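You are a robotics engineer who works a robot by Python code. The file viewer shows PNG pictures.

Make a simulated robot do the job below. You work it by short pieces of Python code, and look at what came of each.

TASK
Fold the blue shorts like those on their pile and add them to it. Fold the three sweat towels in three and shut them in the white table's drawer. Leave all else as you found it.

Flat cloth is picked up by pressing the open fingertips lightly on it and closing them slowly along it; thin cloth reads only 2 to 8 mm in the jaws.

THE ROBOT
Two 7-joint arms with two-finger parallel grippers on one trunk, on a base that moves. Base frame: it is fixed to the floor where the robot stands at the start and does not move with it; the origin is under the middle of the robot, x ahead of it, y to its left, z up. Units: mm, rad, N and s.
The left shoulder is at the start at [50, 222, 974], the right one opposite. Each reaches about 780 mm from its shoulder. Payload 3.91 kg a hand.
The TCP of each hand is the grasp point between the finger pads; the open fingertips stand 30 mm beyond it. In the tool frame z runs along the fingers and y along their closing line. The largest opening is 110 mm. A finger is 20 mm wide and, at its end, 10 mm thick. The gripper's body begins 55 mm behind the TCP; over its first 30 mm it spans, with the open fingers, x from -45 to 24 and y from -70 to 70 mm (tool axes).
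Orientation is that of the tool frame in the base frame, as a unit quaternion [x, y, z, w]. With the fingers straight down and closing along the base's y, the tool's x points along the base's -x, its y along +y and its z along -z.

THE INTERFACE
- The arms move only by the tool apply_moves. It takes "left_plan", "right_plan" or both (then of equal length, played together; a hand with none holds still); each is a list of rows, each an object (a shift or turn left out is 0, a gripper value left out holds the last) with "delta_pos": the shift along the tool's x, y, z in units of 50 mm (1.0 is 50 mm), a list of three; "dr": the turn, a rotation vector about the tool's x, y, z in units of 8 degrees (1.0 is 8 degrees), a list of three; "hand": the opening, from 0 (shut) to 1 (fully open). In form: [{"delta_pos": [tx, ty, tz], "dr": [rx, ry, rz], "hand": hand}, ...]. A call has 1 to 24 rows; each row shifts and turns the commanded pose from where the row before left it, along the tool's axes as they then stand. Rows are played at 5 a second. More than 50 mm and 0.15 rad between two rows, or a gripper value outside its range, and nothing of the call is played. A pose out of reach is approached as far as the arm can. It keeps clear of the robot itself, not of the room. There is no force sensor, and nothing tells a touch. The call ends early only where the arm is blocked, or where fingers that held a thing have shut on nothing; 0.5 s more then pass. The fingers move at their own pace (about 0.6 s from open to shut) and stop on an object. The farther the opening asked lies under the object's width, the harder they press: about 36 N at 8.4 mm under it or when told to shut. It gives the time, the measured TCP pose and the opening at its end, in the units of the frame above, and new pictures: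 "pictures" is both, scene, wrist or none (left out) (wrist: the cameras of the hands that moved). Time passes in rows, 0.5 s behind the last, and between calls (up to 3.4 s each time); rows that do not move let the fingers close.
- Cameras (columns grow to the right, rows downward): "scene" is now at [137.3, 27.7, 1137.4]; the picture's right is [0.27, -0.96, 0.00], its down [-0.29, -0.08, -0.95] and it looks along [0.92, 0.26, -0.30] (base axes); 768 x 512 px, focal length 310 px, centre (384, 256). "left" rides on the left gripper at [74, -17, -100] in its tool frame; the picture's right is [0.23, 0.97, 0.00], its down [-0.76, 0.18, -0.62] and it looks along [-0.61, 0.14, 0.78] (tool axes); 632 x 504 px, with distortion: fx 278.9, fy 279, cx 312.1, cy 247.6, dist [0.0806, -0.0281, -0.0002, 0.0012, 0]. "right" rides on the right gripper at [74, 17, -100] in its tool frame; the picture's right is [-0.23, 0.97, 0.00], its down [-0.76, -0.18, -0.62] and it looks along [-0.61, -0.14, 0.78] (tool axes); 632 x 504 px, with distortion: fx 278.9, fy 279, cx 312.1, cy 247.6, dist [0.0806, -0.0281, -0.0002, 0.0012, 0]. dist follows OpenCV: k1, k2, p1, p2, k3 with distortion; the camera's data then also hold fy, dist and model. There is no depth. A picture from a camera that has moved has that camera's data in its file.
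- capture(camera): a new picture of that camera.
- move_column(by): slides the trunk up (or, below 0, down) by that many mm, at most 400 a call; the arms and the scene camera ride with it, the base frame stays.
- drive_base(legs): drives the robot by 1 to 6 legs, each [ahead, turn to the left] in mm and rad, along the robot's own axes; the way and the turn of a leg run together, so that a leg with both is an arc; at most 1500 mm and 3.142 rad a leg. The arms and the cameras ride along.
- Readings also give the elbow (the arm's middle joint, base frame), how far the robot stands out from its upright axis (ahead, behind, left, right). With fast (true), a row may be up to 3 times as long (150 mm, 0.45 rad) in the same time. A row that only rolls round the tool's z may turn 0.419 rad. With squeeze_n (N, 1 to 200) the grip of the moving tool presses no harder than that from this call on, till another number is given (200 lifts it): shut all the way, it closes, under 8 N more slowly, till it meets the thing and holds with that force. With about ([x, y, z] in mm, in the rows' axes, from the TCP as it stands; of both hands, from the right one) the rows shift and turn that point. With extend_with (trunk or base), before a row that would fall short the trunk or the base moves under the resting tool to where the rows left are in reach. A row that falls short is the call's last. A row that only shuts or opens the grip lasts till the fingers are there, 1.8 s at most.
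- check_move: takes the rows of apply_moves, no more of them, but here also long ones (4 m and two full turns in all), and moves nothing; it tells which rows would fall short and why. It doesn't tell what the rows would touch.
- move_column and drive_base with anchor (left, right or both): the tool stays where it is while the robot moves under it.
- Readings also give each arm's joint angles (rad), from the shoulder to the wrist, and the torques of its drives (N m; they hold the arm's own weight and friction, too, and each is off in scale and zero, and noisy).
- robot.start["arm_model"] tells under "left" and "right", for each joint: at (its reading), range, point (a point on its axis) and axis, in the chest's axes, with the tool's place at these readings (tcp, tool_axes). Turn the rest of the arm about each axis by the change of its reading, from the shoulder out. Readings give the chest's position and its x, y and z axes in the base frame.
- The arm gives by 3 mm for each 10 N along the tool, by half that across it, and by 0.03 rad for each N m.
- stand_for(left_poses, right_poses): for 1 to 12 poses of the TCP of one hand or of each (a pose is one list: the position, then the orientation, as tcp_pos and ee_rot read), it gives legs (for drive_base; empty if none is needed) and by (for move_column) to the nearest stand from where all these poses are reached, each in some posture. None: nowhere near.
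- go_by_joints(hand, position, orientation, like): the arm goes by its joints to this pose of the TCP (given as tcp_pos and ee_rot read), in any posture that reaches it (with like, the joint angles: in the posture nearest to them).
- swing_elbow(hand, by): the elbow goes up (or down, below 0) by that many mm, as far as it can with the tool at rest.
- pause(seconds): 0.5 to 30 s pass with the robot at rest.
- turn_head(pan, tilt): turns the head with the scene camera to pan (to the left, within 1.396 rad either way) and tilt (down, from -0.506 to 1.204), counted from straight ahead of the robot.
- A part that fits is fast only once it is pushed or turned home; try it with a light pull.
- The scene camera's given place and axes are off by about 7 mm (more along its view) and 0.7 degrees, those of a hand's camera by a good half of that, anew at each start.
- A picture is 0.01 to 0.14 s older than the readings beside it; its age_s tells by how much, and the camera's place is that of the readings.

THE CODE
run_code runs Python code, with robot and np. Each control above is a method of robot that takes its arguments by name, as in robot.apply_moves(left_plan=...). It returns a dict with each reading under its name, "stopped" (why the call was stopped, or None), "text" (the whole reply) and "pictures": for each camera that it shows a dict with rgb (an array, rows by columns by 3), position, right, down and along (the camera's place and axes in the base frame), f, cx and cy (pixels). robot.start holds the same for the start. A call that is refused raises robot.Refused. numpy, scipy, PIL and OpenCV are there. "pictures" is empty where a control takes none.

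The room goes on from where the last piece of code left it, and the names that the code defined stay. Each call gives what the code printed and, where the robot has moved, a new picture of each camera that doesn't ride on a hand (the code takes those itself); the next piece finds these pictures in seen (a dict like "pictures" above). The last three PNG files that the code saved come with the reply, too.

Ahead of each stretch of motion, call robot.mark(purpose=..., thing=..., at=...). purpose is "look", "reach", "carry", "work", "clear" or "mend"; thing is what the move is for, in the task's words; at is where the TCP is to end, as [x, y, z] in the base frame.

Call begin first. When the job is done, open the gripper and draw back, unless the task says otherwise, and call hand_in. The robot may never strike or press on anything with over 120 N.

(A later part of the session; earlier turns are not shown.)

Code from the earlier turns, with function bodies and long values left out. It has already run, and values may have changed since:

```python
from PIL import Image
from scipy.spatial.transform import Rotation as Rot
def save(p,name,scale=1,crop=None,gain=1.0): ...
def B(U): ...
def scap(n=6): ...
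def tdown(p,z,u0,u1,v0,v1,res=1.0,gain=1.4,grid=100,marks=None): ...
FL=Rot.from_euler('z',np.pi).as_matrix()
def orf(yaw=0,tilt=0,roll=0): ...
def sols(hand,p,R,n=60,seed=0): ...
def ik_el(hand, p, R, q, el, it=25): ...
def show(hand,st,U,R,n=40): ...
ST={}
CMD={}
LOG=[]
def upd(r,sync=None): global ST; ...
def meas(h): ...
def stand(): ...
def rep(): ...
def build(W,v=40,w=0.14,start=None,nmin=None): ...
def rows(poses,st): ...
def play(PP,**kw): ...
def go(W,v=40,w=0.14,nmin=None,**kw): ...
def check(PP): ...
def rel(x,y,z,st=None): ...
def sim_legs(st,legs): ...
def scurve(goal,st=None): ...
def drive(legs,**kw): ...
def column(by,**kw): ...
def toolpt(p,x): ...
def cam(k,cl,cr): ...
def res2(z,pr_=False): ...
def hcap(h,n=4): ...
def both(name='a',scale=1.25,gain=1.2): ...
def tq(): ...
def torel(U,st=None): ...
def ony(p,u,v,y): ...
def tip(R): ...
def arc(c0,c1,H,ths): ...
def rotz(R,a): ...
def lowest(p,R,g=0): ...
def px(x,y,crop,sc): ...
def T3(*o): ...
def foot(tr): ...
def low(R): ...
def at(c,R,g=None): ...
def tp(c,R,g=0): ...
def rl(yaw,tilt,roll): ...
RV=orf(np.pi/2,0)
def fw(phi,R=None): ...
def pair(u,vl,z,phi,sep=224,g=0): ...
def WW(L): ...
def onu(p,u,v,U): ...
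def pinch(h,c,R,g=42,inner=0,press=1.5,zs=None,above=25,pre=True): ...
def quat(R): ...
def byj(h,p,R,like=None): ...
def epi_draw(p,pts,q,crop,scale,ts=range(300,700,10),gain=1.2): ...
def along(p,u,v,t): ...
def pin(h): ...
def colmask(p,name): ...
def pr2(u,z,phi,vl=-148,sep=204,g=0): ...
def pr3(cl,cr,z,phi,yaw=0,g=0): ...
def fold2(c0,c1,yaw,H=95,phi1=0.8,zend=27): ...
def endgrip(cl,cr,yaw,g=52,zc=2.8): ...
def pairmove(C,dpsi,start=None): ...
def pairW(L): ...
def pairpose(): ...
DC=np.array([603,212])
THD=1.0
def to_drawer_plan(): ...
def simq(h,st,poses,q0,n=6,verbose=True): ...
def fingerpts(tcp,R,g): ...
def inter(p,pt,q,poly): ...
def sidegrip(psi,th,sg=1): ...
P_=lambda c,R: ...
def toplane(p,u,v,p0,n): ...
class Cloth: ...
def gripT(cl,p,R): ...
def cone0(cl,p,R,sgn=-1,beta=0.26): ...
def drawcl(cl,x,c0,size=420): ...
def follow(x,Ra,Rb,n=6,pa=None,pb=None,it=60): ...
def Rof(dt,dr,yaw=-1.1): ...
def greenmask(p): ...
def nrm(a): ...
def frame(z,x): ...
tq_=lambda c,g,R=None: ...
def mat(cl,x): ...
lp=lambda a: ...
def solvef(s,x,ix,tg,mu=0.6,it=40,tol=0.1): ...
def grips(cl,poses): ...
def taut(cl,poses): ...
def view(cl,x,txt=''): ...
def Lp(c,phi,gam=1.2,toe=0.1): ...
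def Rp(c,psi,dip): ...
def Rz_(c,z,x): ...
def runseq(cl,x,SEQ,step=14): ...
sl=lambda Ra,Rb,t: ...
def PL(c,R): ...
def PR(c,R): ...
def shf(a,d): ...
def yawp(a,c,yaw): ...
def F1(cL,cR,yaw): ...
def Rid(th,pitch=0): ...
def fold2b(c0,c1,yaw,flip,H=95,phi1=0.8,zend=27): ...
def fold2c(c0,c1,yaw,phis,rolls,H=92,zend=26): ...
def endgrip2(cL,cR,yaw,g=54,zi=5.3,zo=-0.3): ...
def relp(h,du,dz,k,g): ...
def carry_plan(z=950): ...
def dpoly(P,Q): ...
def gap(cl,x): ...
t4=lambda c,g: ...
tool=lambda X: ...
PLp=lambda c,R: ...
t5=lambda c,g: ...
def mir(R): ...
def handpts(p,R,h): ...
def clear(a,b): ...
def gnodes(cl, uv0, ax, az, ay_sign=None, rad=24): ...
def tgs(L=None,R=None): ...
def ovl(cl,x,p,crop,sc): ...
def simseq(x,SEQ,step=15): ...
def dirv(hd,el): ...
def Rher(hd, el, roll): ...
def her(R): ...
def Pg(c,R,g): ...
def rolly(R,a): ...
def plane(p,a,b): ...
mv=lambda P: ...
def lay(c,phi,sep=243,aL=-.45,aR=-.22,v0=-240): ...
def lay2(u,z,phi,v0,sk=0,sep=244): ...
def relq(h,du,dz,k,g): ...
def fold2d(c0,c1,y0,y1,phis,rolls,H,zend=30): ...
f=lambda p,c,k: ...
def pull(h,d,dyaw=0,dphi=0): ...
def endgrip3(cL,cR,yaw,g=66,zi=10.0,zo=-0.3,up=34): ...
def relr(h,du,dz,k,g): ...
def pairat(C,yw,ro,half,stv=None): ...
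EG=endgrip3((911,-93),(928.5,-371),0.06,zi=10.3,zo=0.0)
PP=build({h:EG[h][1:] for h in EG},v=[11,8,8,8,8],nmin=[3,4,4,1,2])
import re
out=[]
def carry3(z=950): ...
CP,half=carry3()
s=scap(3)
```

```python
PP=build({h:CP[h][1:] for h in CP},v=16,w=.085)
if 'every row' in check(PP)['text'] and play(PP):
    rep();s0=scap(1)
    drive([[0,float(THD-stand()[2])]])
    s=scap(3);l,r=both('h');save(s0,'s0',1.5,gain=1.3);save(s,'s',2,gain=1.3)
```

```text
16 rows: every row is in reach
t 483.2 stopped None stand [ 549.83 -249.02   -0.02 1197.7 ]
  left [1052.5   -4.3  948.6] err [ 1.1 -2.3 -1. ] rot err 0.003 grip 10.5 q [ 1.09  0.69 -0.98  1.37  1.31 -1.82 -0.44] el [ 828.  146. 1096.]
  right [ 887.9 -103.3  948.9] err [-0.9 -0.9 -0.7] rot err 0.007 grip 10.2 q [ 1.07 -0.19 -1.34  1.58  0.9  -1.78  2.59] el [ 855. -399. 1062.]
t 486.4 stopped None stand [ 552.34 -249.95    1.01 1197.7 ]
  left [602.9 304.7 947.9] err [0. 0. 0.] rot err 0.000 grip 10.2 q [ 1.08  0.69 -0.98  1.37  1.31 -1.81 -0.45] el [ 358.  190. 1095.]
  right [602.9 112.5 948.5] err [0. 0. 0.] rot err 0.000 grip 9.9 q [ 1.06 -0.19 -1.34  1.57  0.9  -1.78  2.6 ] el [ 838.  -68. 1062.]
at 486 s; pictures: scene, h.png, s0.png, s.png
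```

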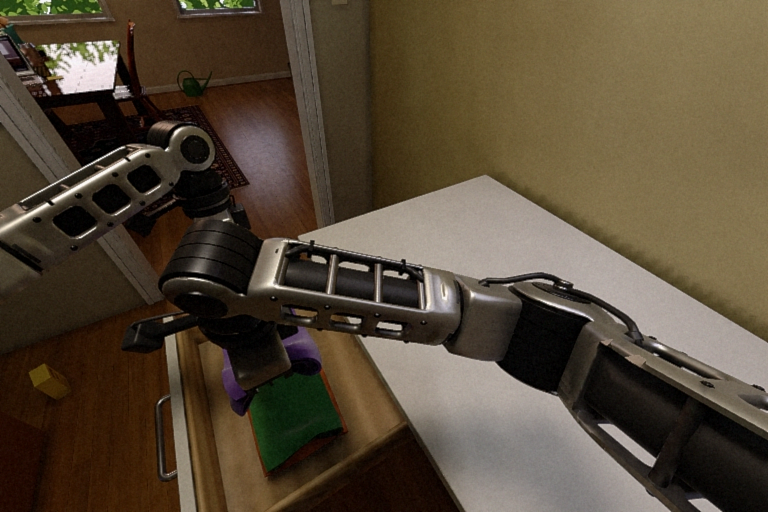

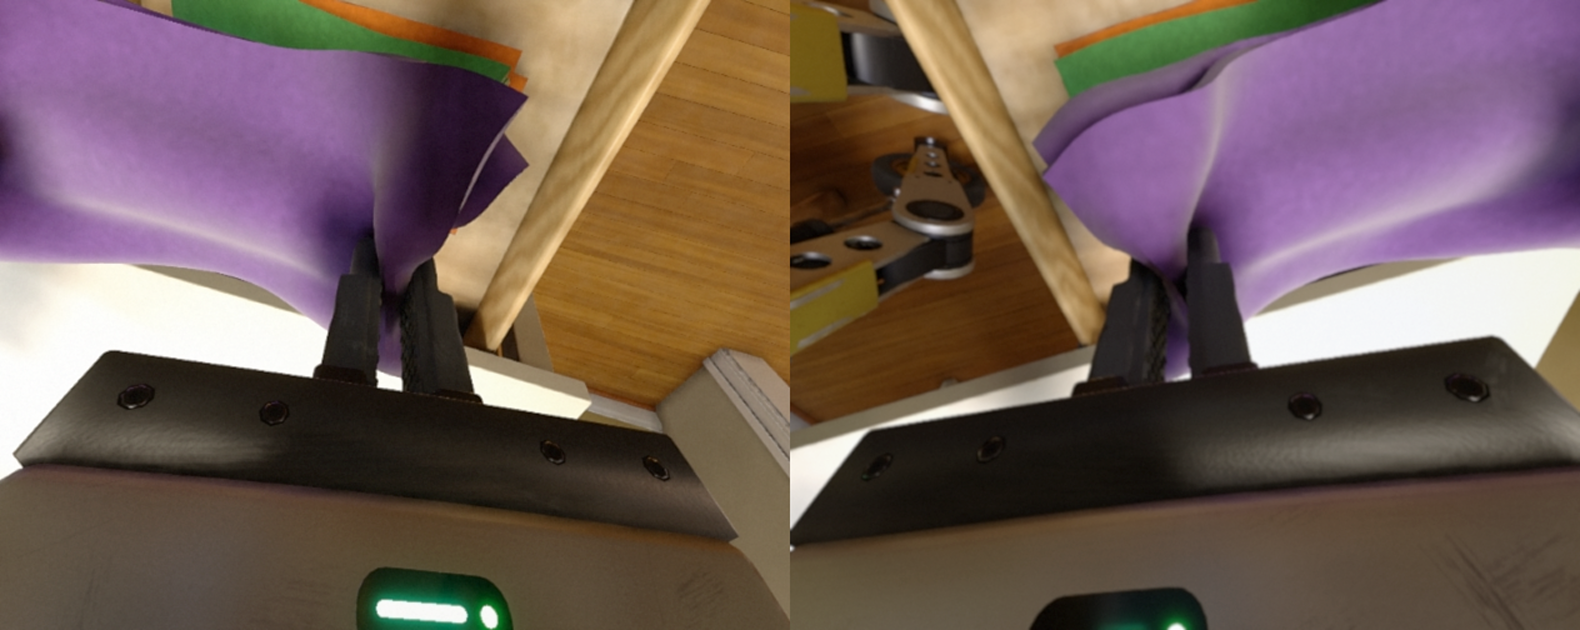

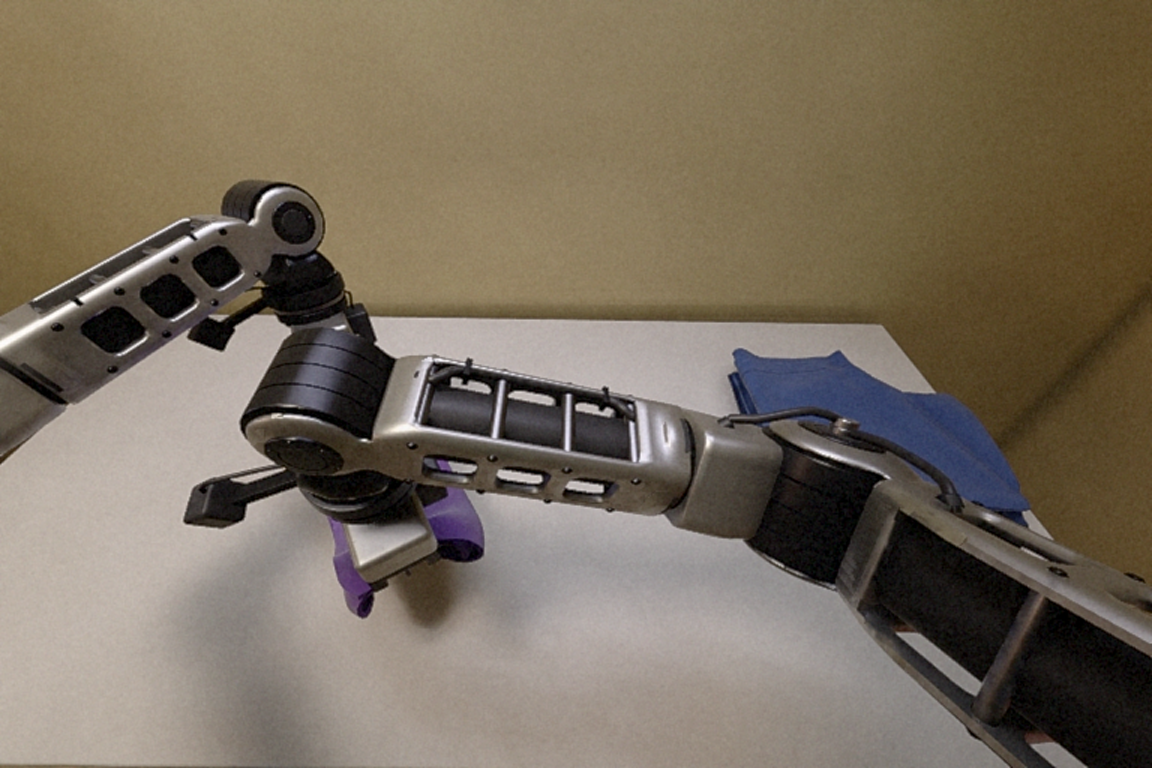

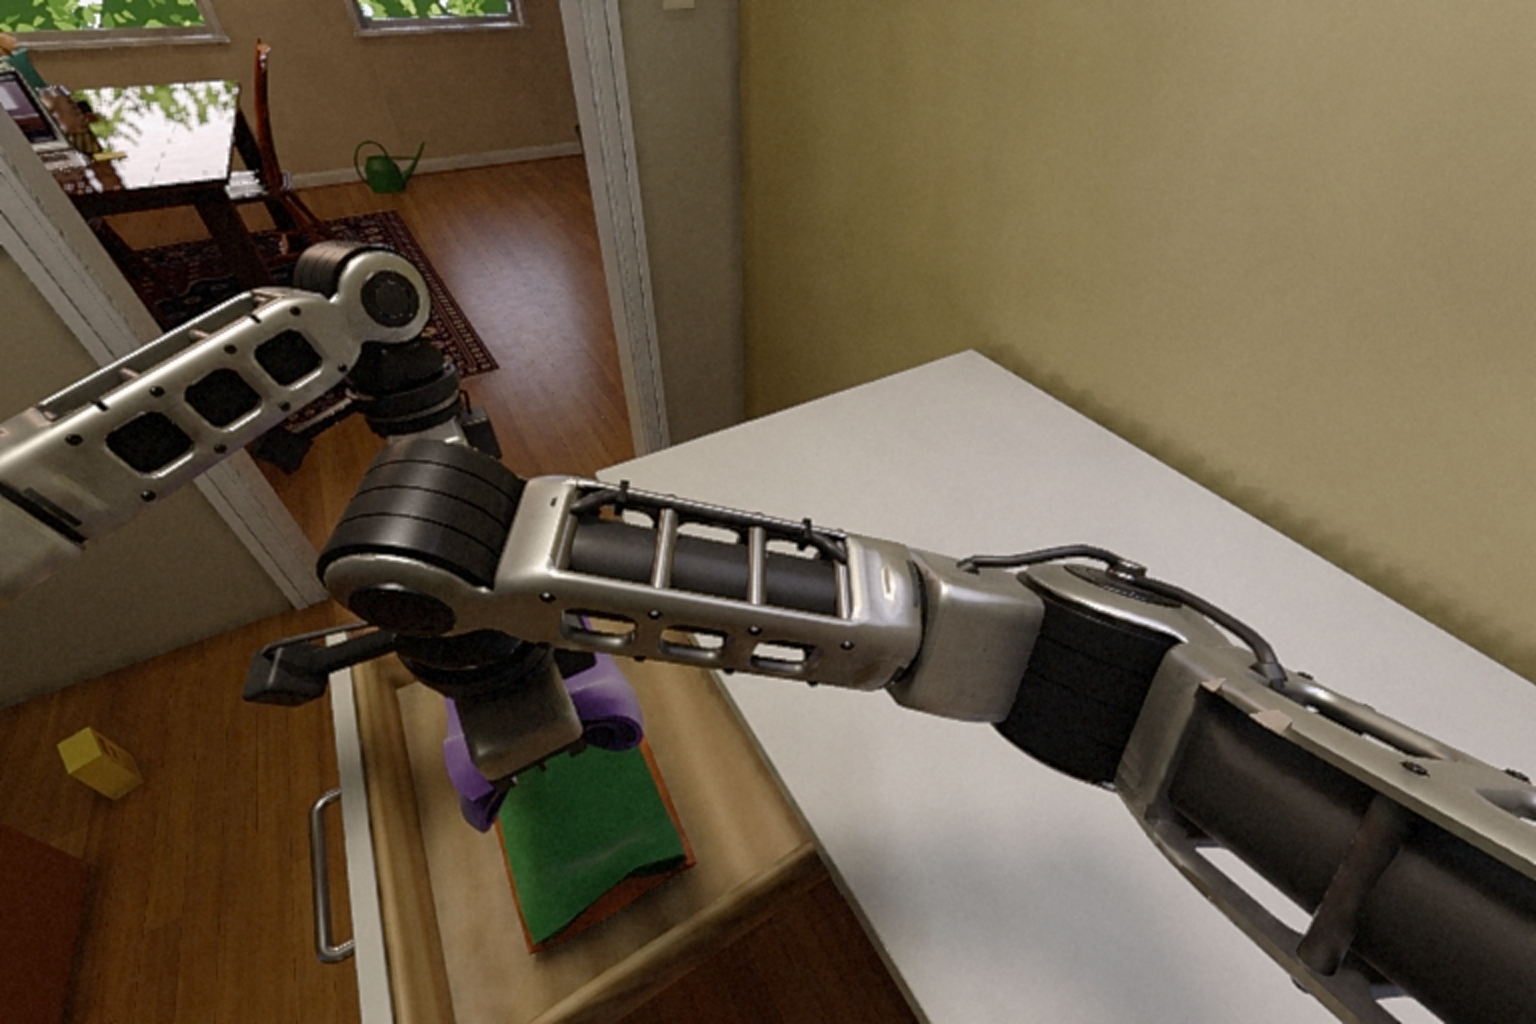

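```python
s=scap(5)
Image.fromarray(f(s,(205,315,365,485),6)).save('c.png')
Image.fromarray(tdown(s,695,440,760,0,420,0.45,1.5,50)).save('t.png')
Image.fromarray(np.hstack([tdown(p,690,440,760,v0,v0+280,0.4,1.2,50) for p,v0 in((l,170),(r,-20))])).save('u.png')
```

```text
at 486 s; pictures: c.png, t.png, u.png
```

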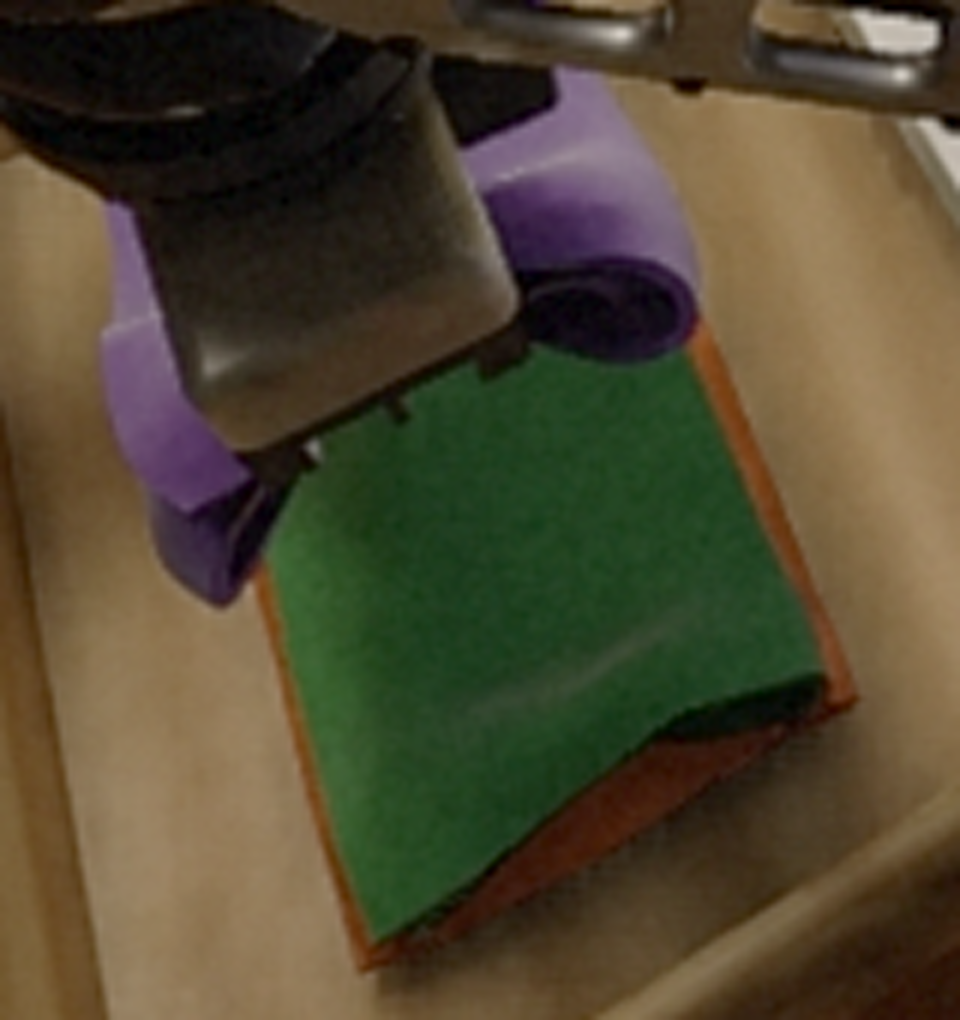

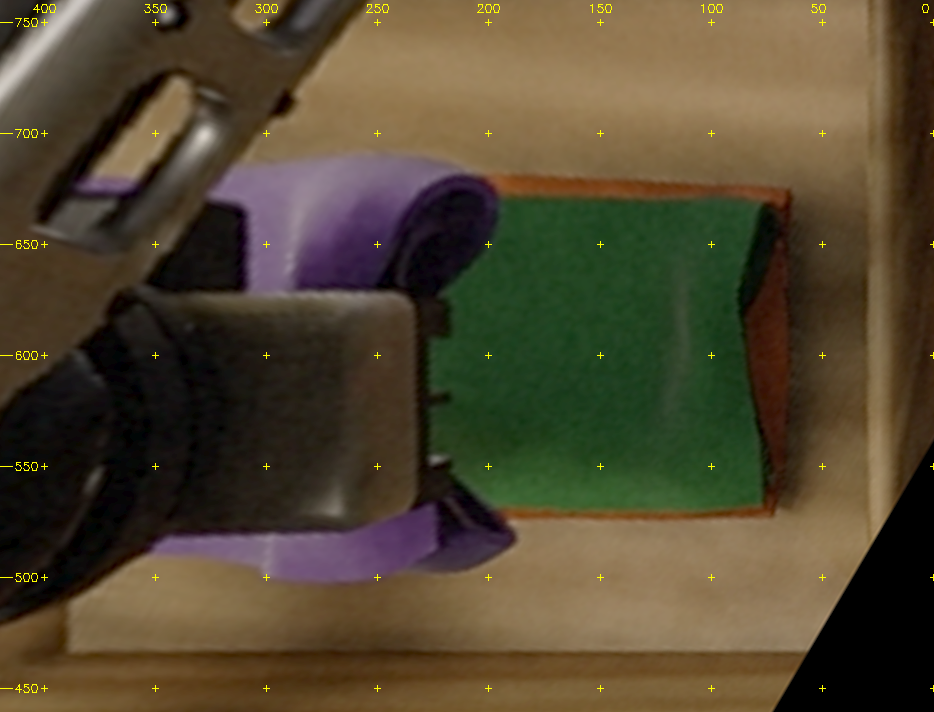

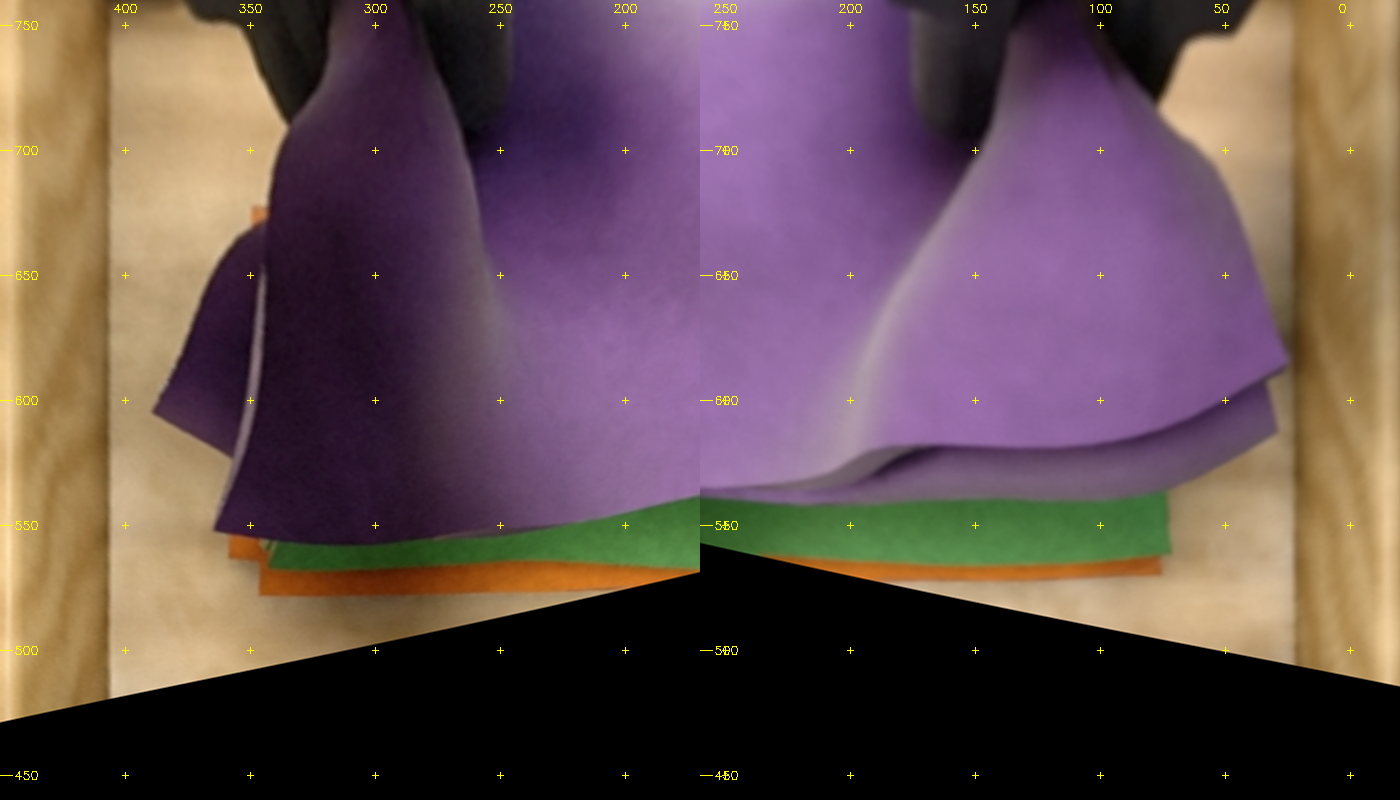

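```python
C,psi=pairpose();print(C,psi)
W=pairW([([602,210,815],-psi),([602,210,740],-psi)])
PP=build(W,v=[20,10])
if 'every row' in check(PP)['text']:
    play(PP);rep()
    s=scap(3);l,r=both('h');save(s,'c',5,crop=(190,300,400,500),gain=1.5)
```

```text
[602.89 208.61 948.2 ] 3.468368773895669e-05
15 rows: every row is in reach
t 489.8 stopped None stand [ 552.24 -249.96    1.01 1198.  ]
  left [601.5 306.1 740.1] err [-0.5 -0.   0.4] rot err 0.003 grip 10.2 q [ 0.85  0.48 -1.07  0.88  1.14 -1.37 -0.72] el [ 402.  154. 1025.]
  right [601.9 114.7 741.4] err [-0.1  0.8  1.1] rot err 0.003 grip 9.9 q [ 0.79 -0.21 -1.61  1.13  0.68 -1.28  2.47] el [ 807. -110.  995.]
at 492 s; pictures: scene, h.png, c.png
```

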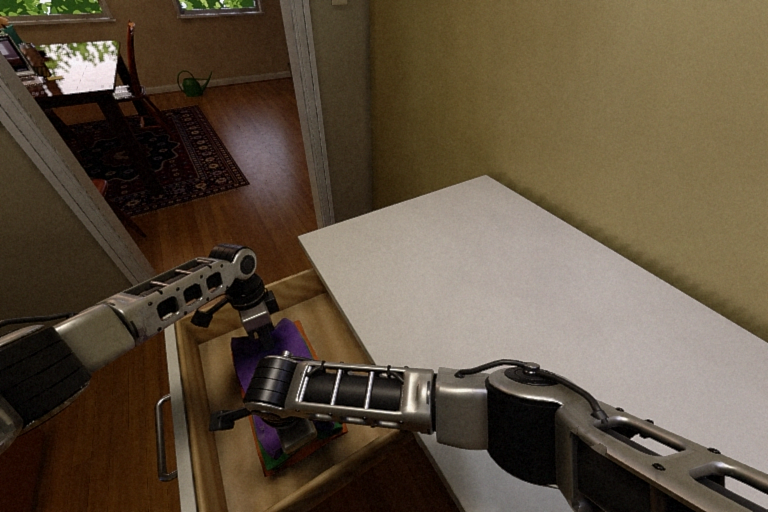

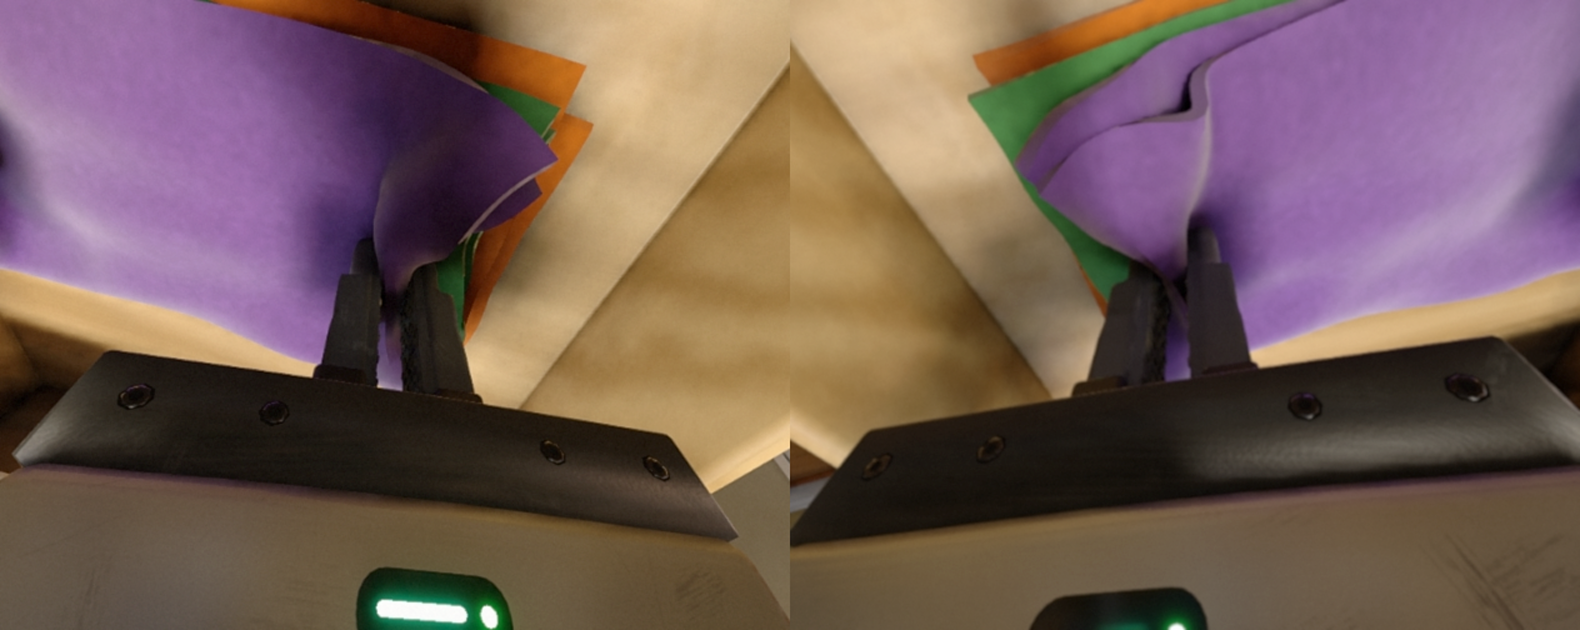

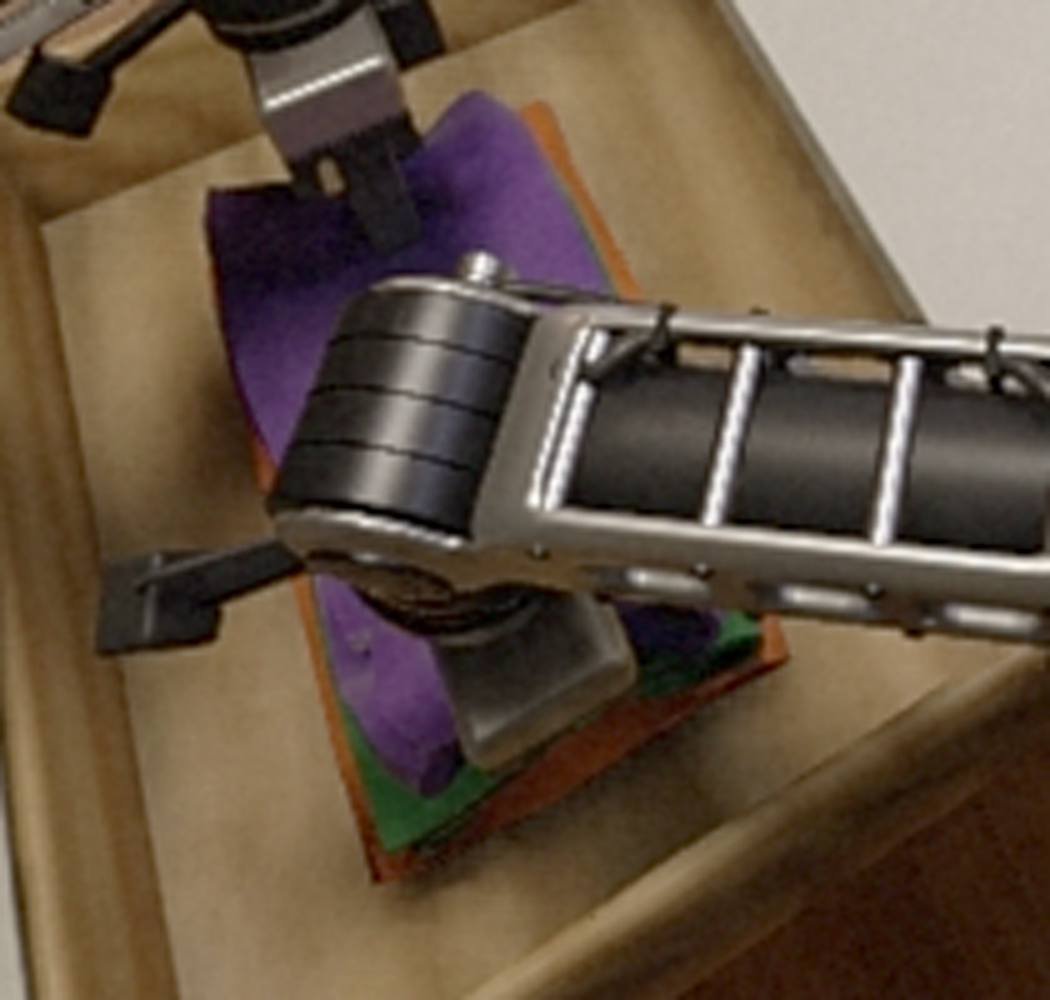

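```python
W={}
for h,sg in(('left',1),('right',-1)):
    p,R,_=CMD[h]
    W[h]=[(p+[0,sg*12,3],R,34),(p+[0,sg*22,6],R,56),(p+[0,sg*22,45],R,56),(p+([-25,10,150] if sg>0 else [25,-25,150]),R,50)]
PP=build(W,v=[8,8,14,24],nmin=[3,3,1,1])
if 'every row' in check(PP)['text']:
    robot.mark(purpose='clear',thing='purple sweat towel',at=B(W['left'][-1][0]).tolist())
    play(PP);rep()
    s=scap(3);l,r=both('h');save(s,'c',5,crop=(190,300,400,500),gain=1.5)
    Image.fromarray(np.hstack([tdown(p,712,480,740,v0,v0+280,0.4,1.2,50) for p,v0 in((l,150),(r,0))])).save('u.png')
```

```text
14 rows: every row is in reach
t 498.8 stopped None stand [ 552.24 -249.96    1.01 1197.6 ]
  left [576.4 316.  890. ] err [-0.6 -0.1  0.3] rot err 0.003 grip 50.4 q [ 0.98  0.73 -0.99  1.31  1.26 -1.69 -0.55] el [ 342.  180. 1077.]
  right [627.   88.6 890.1] err [ 0.  -0.3 -0.2] rot err 0.004 grip 51.0 q [ 0.97 -0.06 -1.44  1.67  0.82 -1.69  2.6 ] el [ 867.  -97. 1032.]
at 499 s; pictures: scene, h.png, c.png, u.png
```

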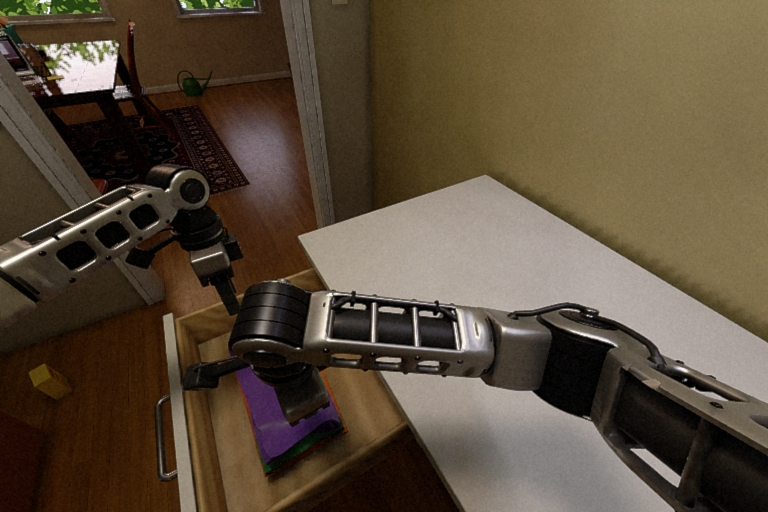

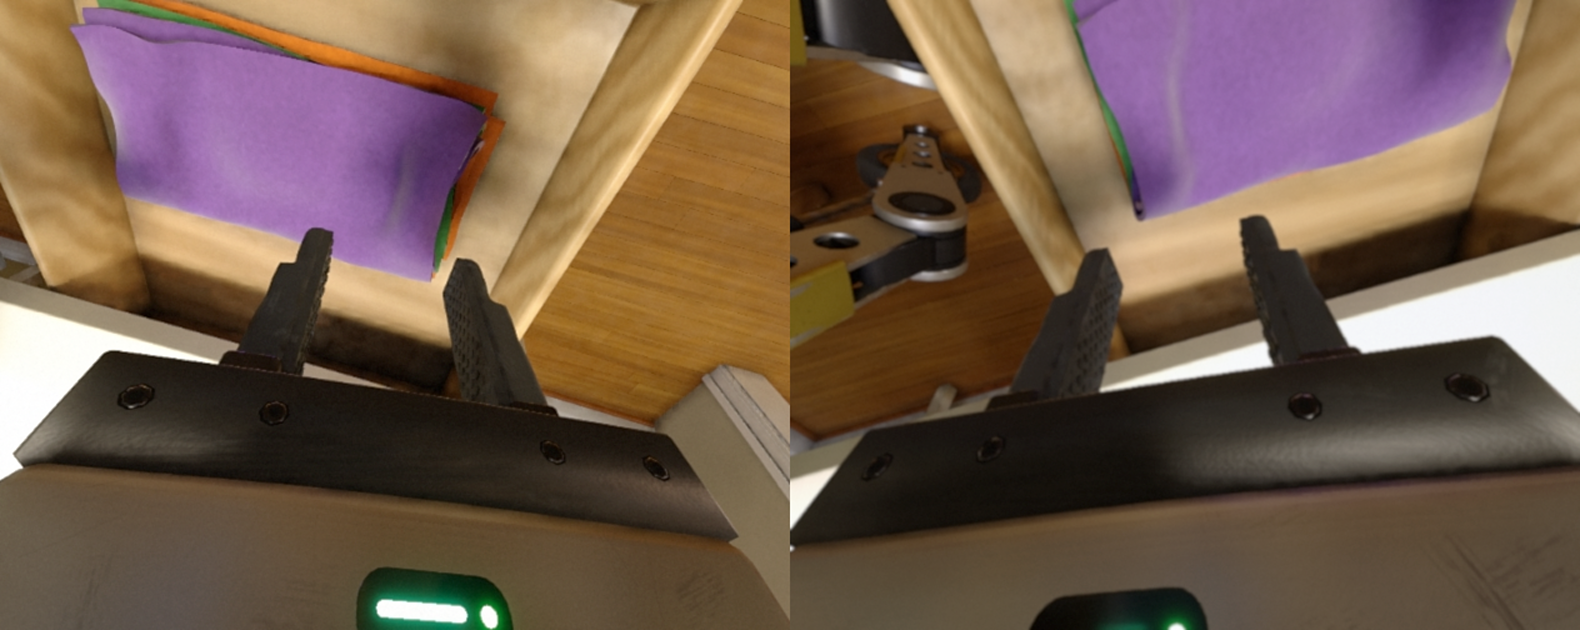

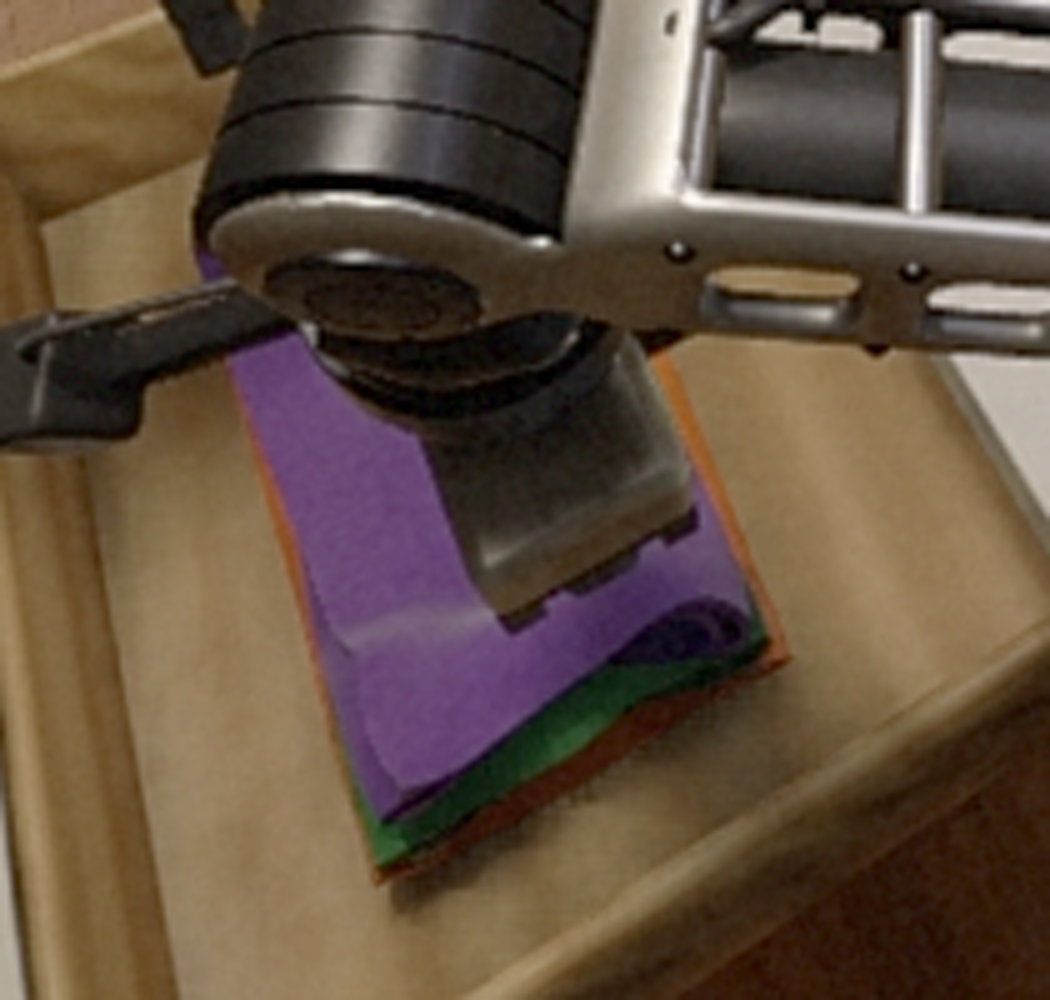

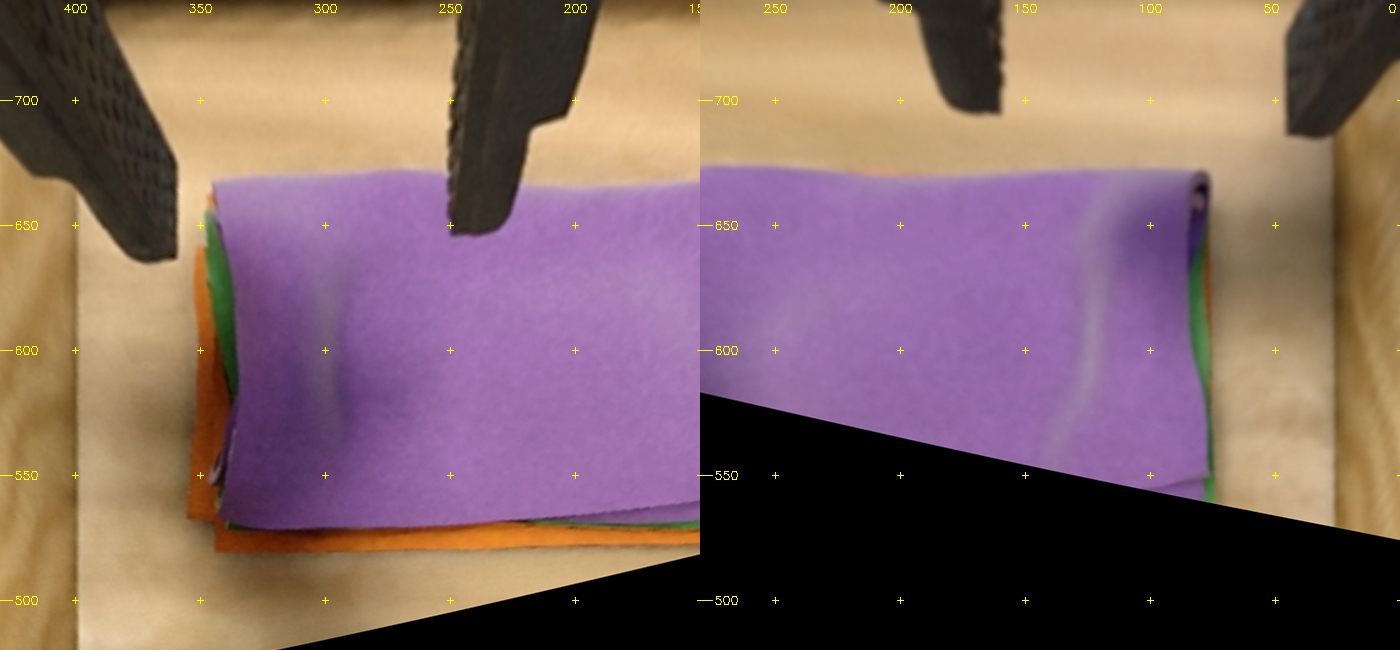

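```python
l=hcap('left');r=hcap('right');s=scap(5)
Image.fromarray(np.hstack([f(l,(40,0,140,170),5),f(l,(320,60,420,230),5)])).save('a.png')
Image.fromarray(np.hstack([f(r,(205,10,305,180),5),f(r,(510,0,610,170),5)])).save('b.png')
Image.fromarray(f(s,(245,400,360,485),11)).save('c.png')
```

```text
at 499 s; pictures: a.png, b.png, c.png
```

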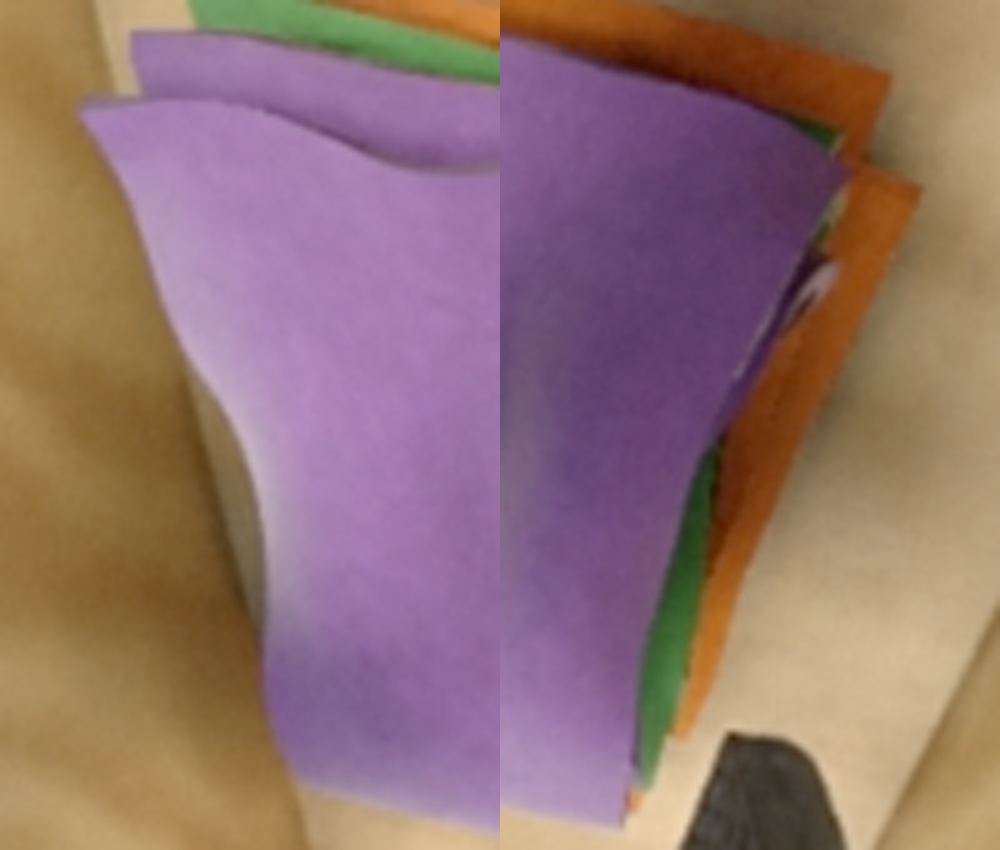

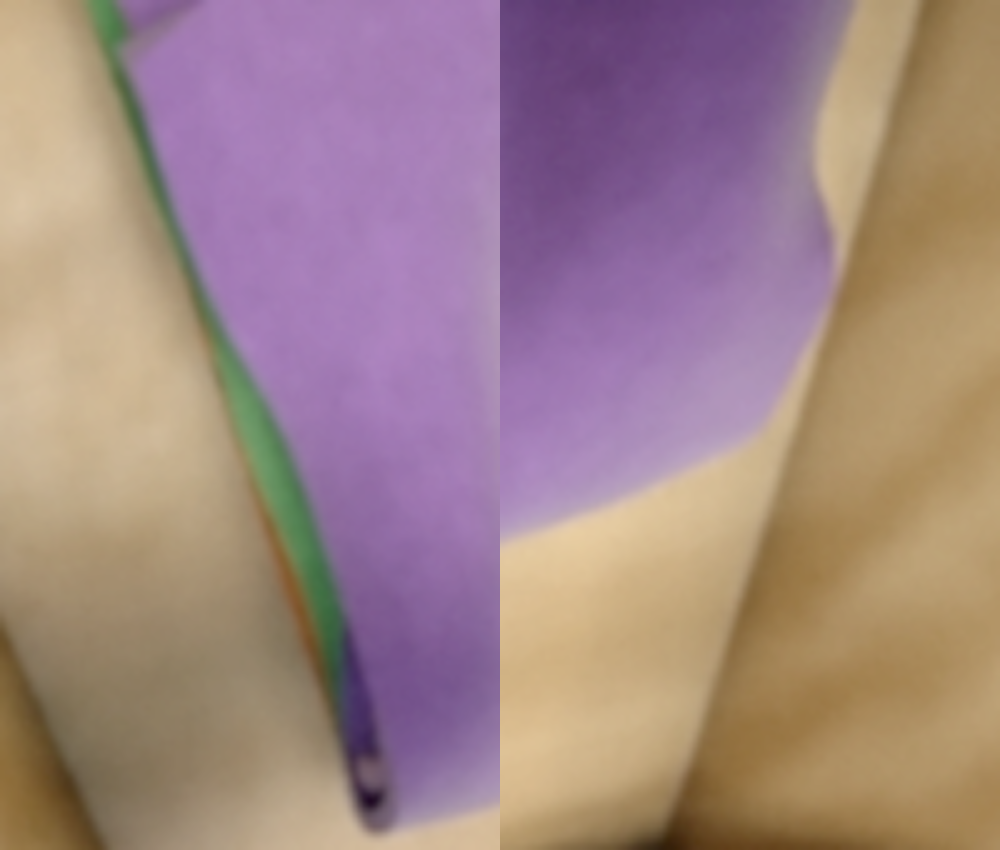

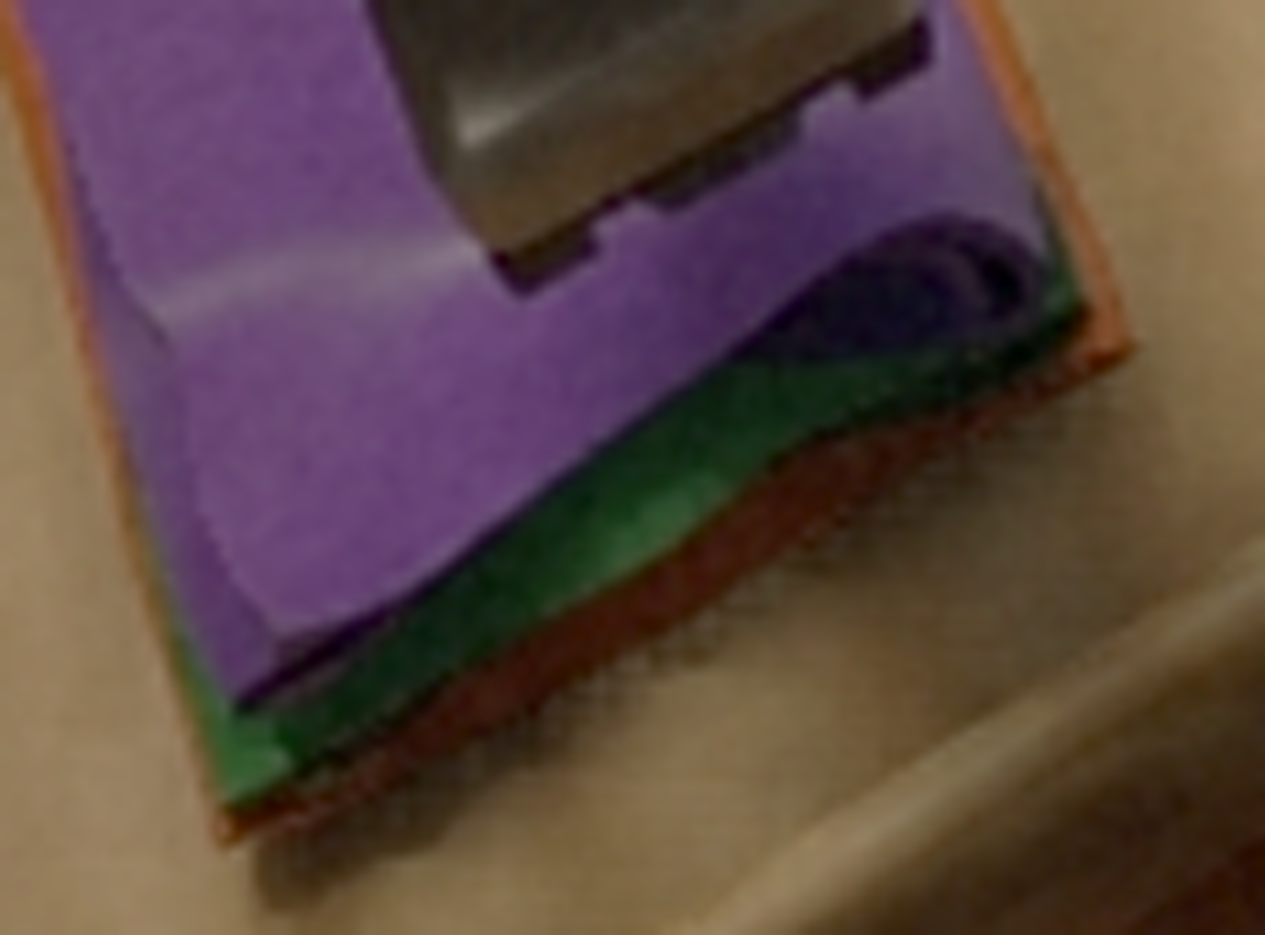

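```python
cS=(245,400,360,485);cRr=(205,10,305,180)
polyR=[px(*p,cRr,5) for p in[(135,68),(170,200),(215,310),(280,430),(330,570),(370,700),(397,800),(385,832)]]
for p in[(285,630),(400,592),(560,480),(700,370),(850,260),(950,215),(1040,255)]: print(p,inter(s,px(*p,cS,11),r,polyR))
print('corner',T3((s,*px(285,630,cS,11)),(r,*px(135,68,cRr,5)),(l,*px(82,108,(40,0),5))))
print('orange corner',T3((s,*px(225,835,cS,11)),(s,*px(225,835,cS,11)),(l,*px(225,835,cS,11))) if 0 else '')
polyL=[px(p[0]-500,p[1],(320,60),5) for p in[(850,175),(790,270),(735,380),(690,490),(655,620),(635,740),(622,825)]]
for p in[(850,10),(815,150),(832,260),(800,365),(765,430)]: print('L',inter(r,px(p[0]-500,p[1],(510,0),5),l,polyL))
```

```text
(285, 630) (array([551.3,  78.8, 740.8]), 1.41)
(400, 592) (array([564.6,  78.1, 731.5]), 0.02)
(560, 480) (array([589.5,  81.6, 728.1]), 0.04)
(700, 370) (array([612.9,  84.6, 729.6]), 0.08)
(850, 260) (array([638.8,  85.3, 736. ]), 0.02)
(950, 215) (array([654.9,  84.9, 731.8]), 0.09)
(1040, 255) (array([667.1,  84.4, 697.9]), 0.05)
corner (array([550.8,  79.1, 738.8]), array([1.1, 1.9, 0.9]))
orange corner 
L (array([597.9, 334.5, 733.9]), 0.19)
L (array([615.4, 336.4, 732.4]), 0.12)
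L (array([630.6, 338.8, 739. ]), 0.04)
L (array([646.3, 341.5, 736.3]), 0.15)
L (array([656.5, 343.3, 730.9]), 1.27)
at 499 s; pictures: none, as the robot has not moved
```

```python
RP=RV@FL;print(RP)
def patp(v,z,ro,g=44): 
    R=Rot.from_euler('x',ro).as_matrix()@RP;return (np.array([618,v,z])-30*R[:,2],R,g)
W={'left':[patp(317,775,-.08),patp(318,738,-.08),patp(322,705,-.08),patp(322,705,-.08),patp(322,760,-.08),(np.array([575,305,860.]),RP,44)],
   'right':[patp(103,775,.08),patp(102,738,.08),patp(98,705,.08),patp(98,705,.08),patp(98,760,.08),(np.array([665,55,880.]),RP,44)]}
PP=build(W,v=[20,14,9,9,18,24],nmin=[1,1,1,1,1,1])
print([clear(a,b) for a,b in zip(PP['left'],PP['right'])][::2])
qR=ST['right_joint angles'];qL=ST['left_joint angles'];st=stand()
simq('left',st,[p[:2] for p in W['left'][::2]],qL);simq('right',st,[p[:2] for p in W['right'][::2]],qR)
ck=check(PP)
```

```text
[[ 0. -1.  0.]
 [-1. -0.  0.]
 [ 0.  0. -1.]]
[np.float64(109.0), np.float64(93.0), np.float64(85.0), np.float64(60.0), np.float64(59.0), np.float64(62.0), np.float64(65.0), np.float64(67.0), np.float64(72.0), np.float64(74.0), np.float64(73.0), np.float64(72.0), np.float64(72.0), np.float64(84.0)]
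  left [618. 319. 805.] q [ 0.86  0.51 -0.93  1.09  0.99 -1.53  0.96] err 0.000 el [ 261.  353. -166.] wd 522
  left [618. 324. 735.] q [ 0.84  0.38 -0.96  0.78  0.96 -1.34  0.83] err 0.000 el [ 267.  319. -180.] wd 557
  left [618. 324. 790.] q [ 0.86  0.48 -0.94  1.01  0.99 -1.49  0.92] err 0.001 el [ 263.  346. -168.] wd 532
  right [618. 101. 805.] q [ 1.09 -0.15 -1.76  1.35  1.05 -1.33  1.05] err 0.000 el [ 307. -158. -138.] wd 482
  right [618.  96. 735.] q [ 0.97 -0.19 -1.84  1.16  0.99 -1.19  0.99] err 0.001 el [ 284. -147. -168.] wd 512
  right [618.  96. 790.] q [ 1.06 -0.15 -1.78  1.33  1.03 -1.3   1.05] err 0.000 el [ 303. -159. -145.] wd 485
27 rows: every row is in reach
at 499 s; pictures: scene
```

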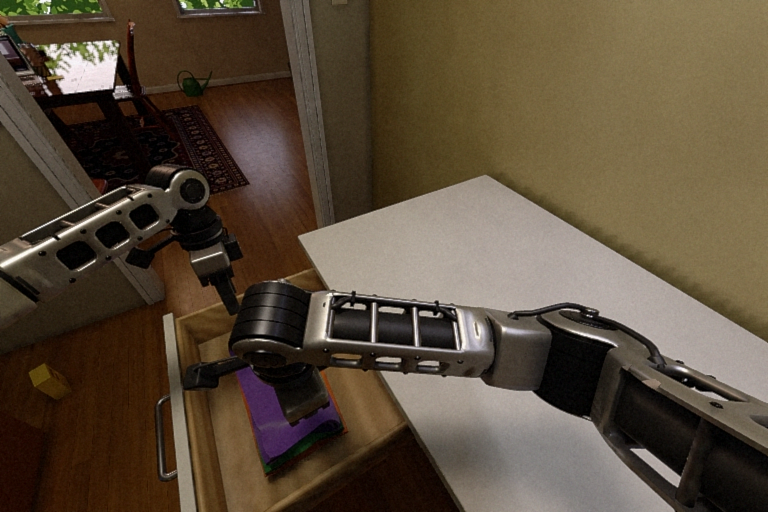

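```python
robot.mark(purpose='work',thing='sweat towels (pat the stack flat)',at=B(W['left'][2][0]).tolist())
play(PP);rep()
s=scap(4);l,r=both('h');save(s,'c',5,crop=(190,300,400,500),gain=1.5)
```

```text
t 505.3 stopped None stand [ 552.24 -249.96    1.01 1197.4 ]
  left [574.7 305.2 860.2] err [-0.3  0.2  0.2] rot err 0.005 grip 44.4 q [ 0.8   0.74 -0.88  1.49  1.02 -1.62  1.1 ] el [ 325.  160. 1046.]
  right [665.2  54.4 879.9] err [ 0.2 -0.6 -0.1] rot err 0.007 grip 45.0 q [ 1.21  0.07 -1.66  1.72  1.19 -1.52  1.12] el [ 916.  -89. 1090.]
at 505 s; pictures: scene, h.png, c.png
```

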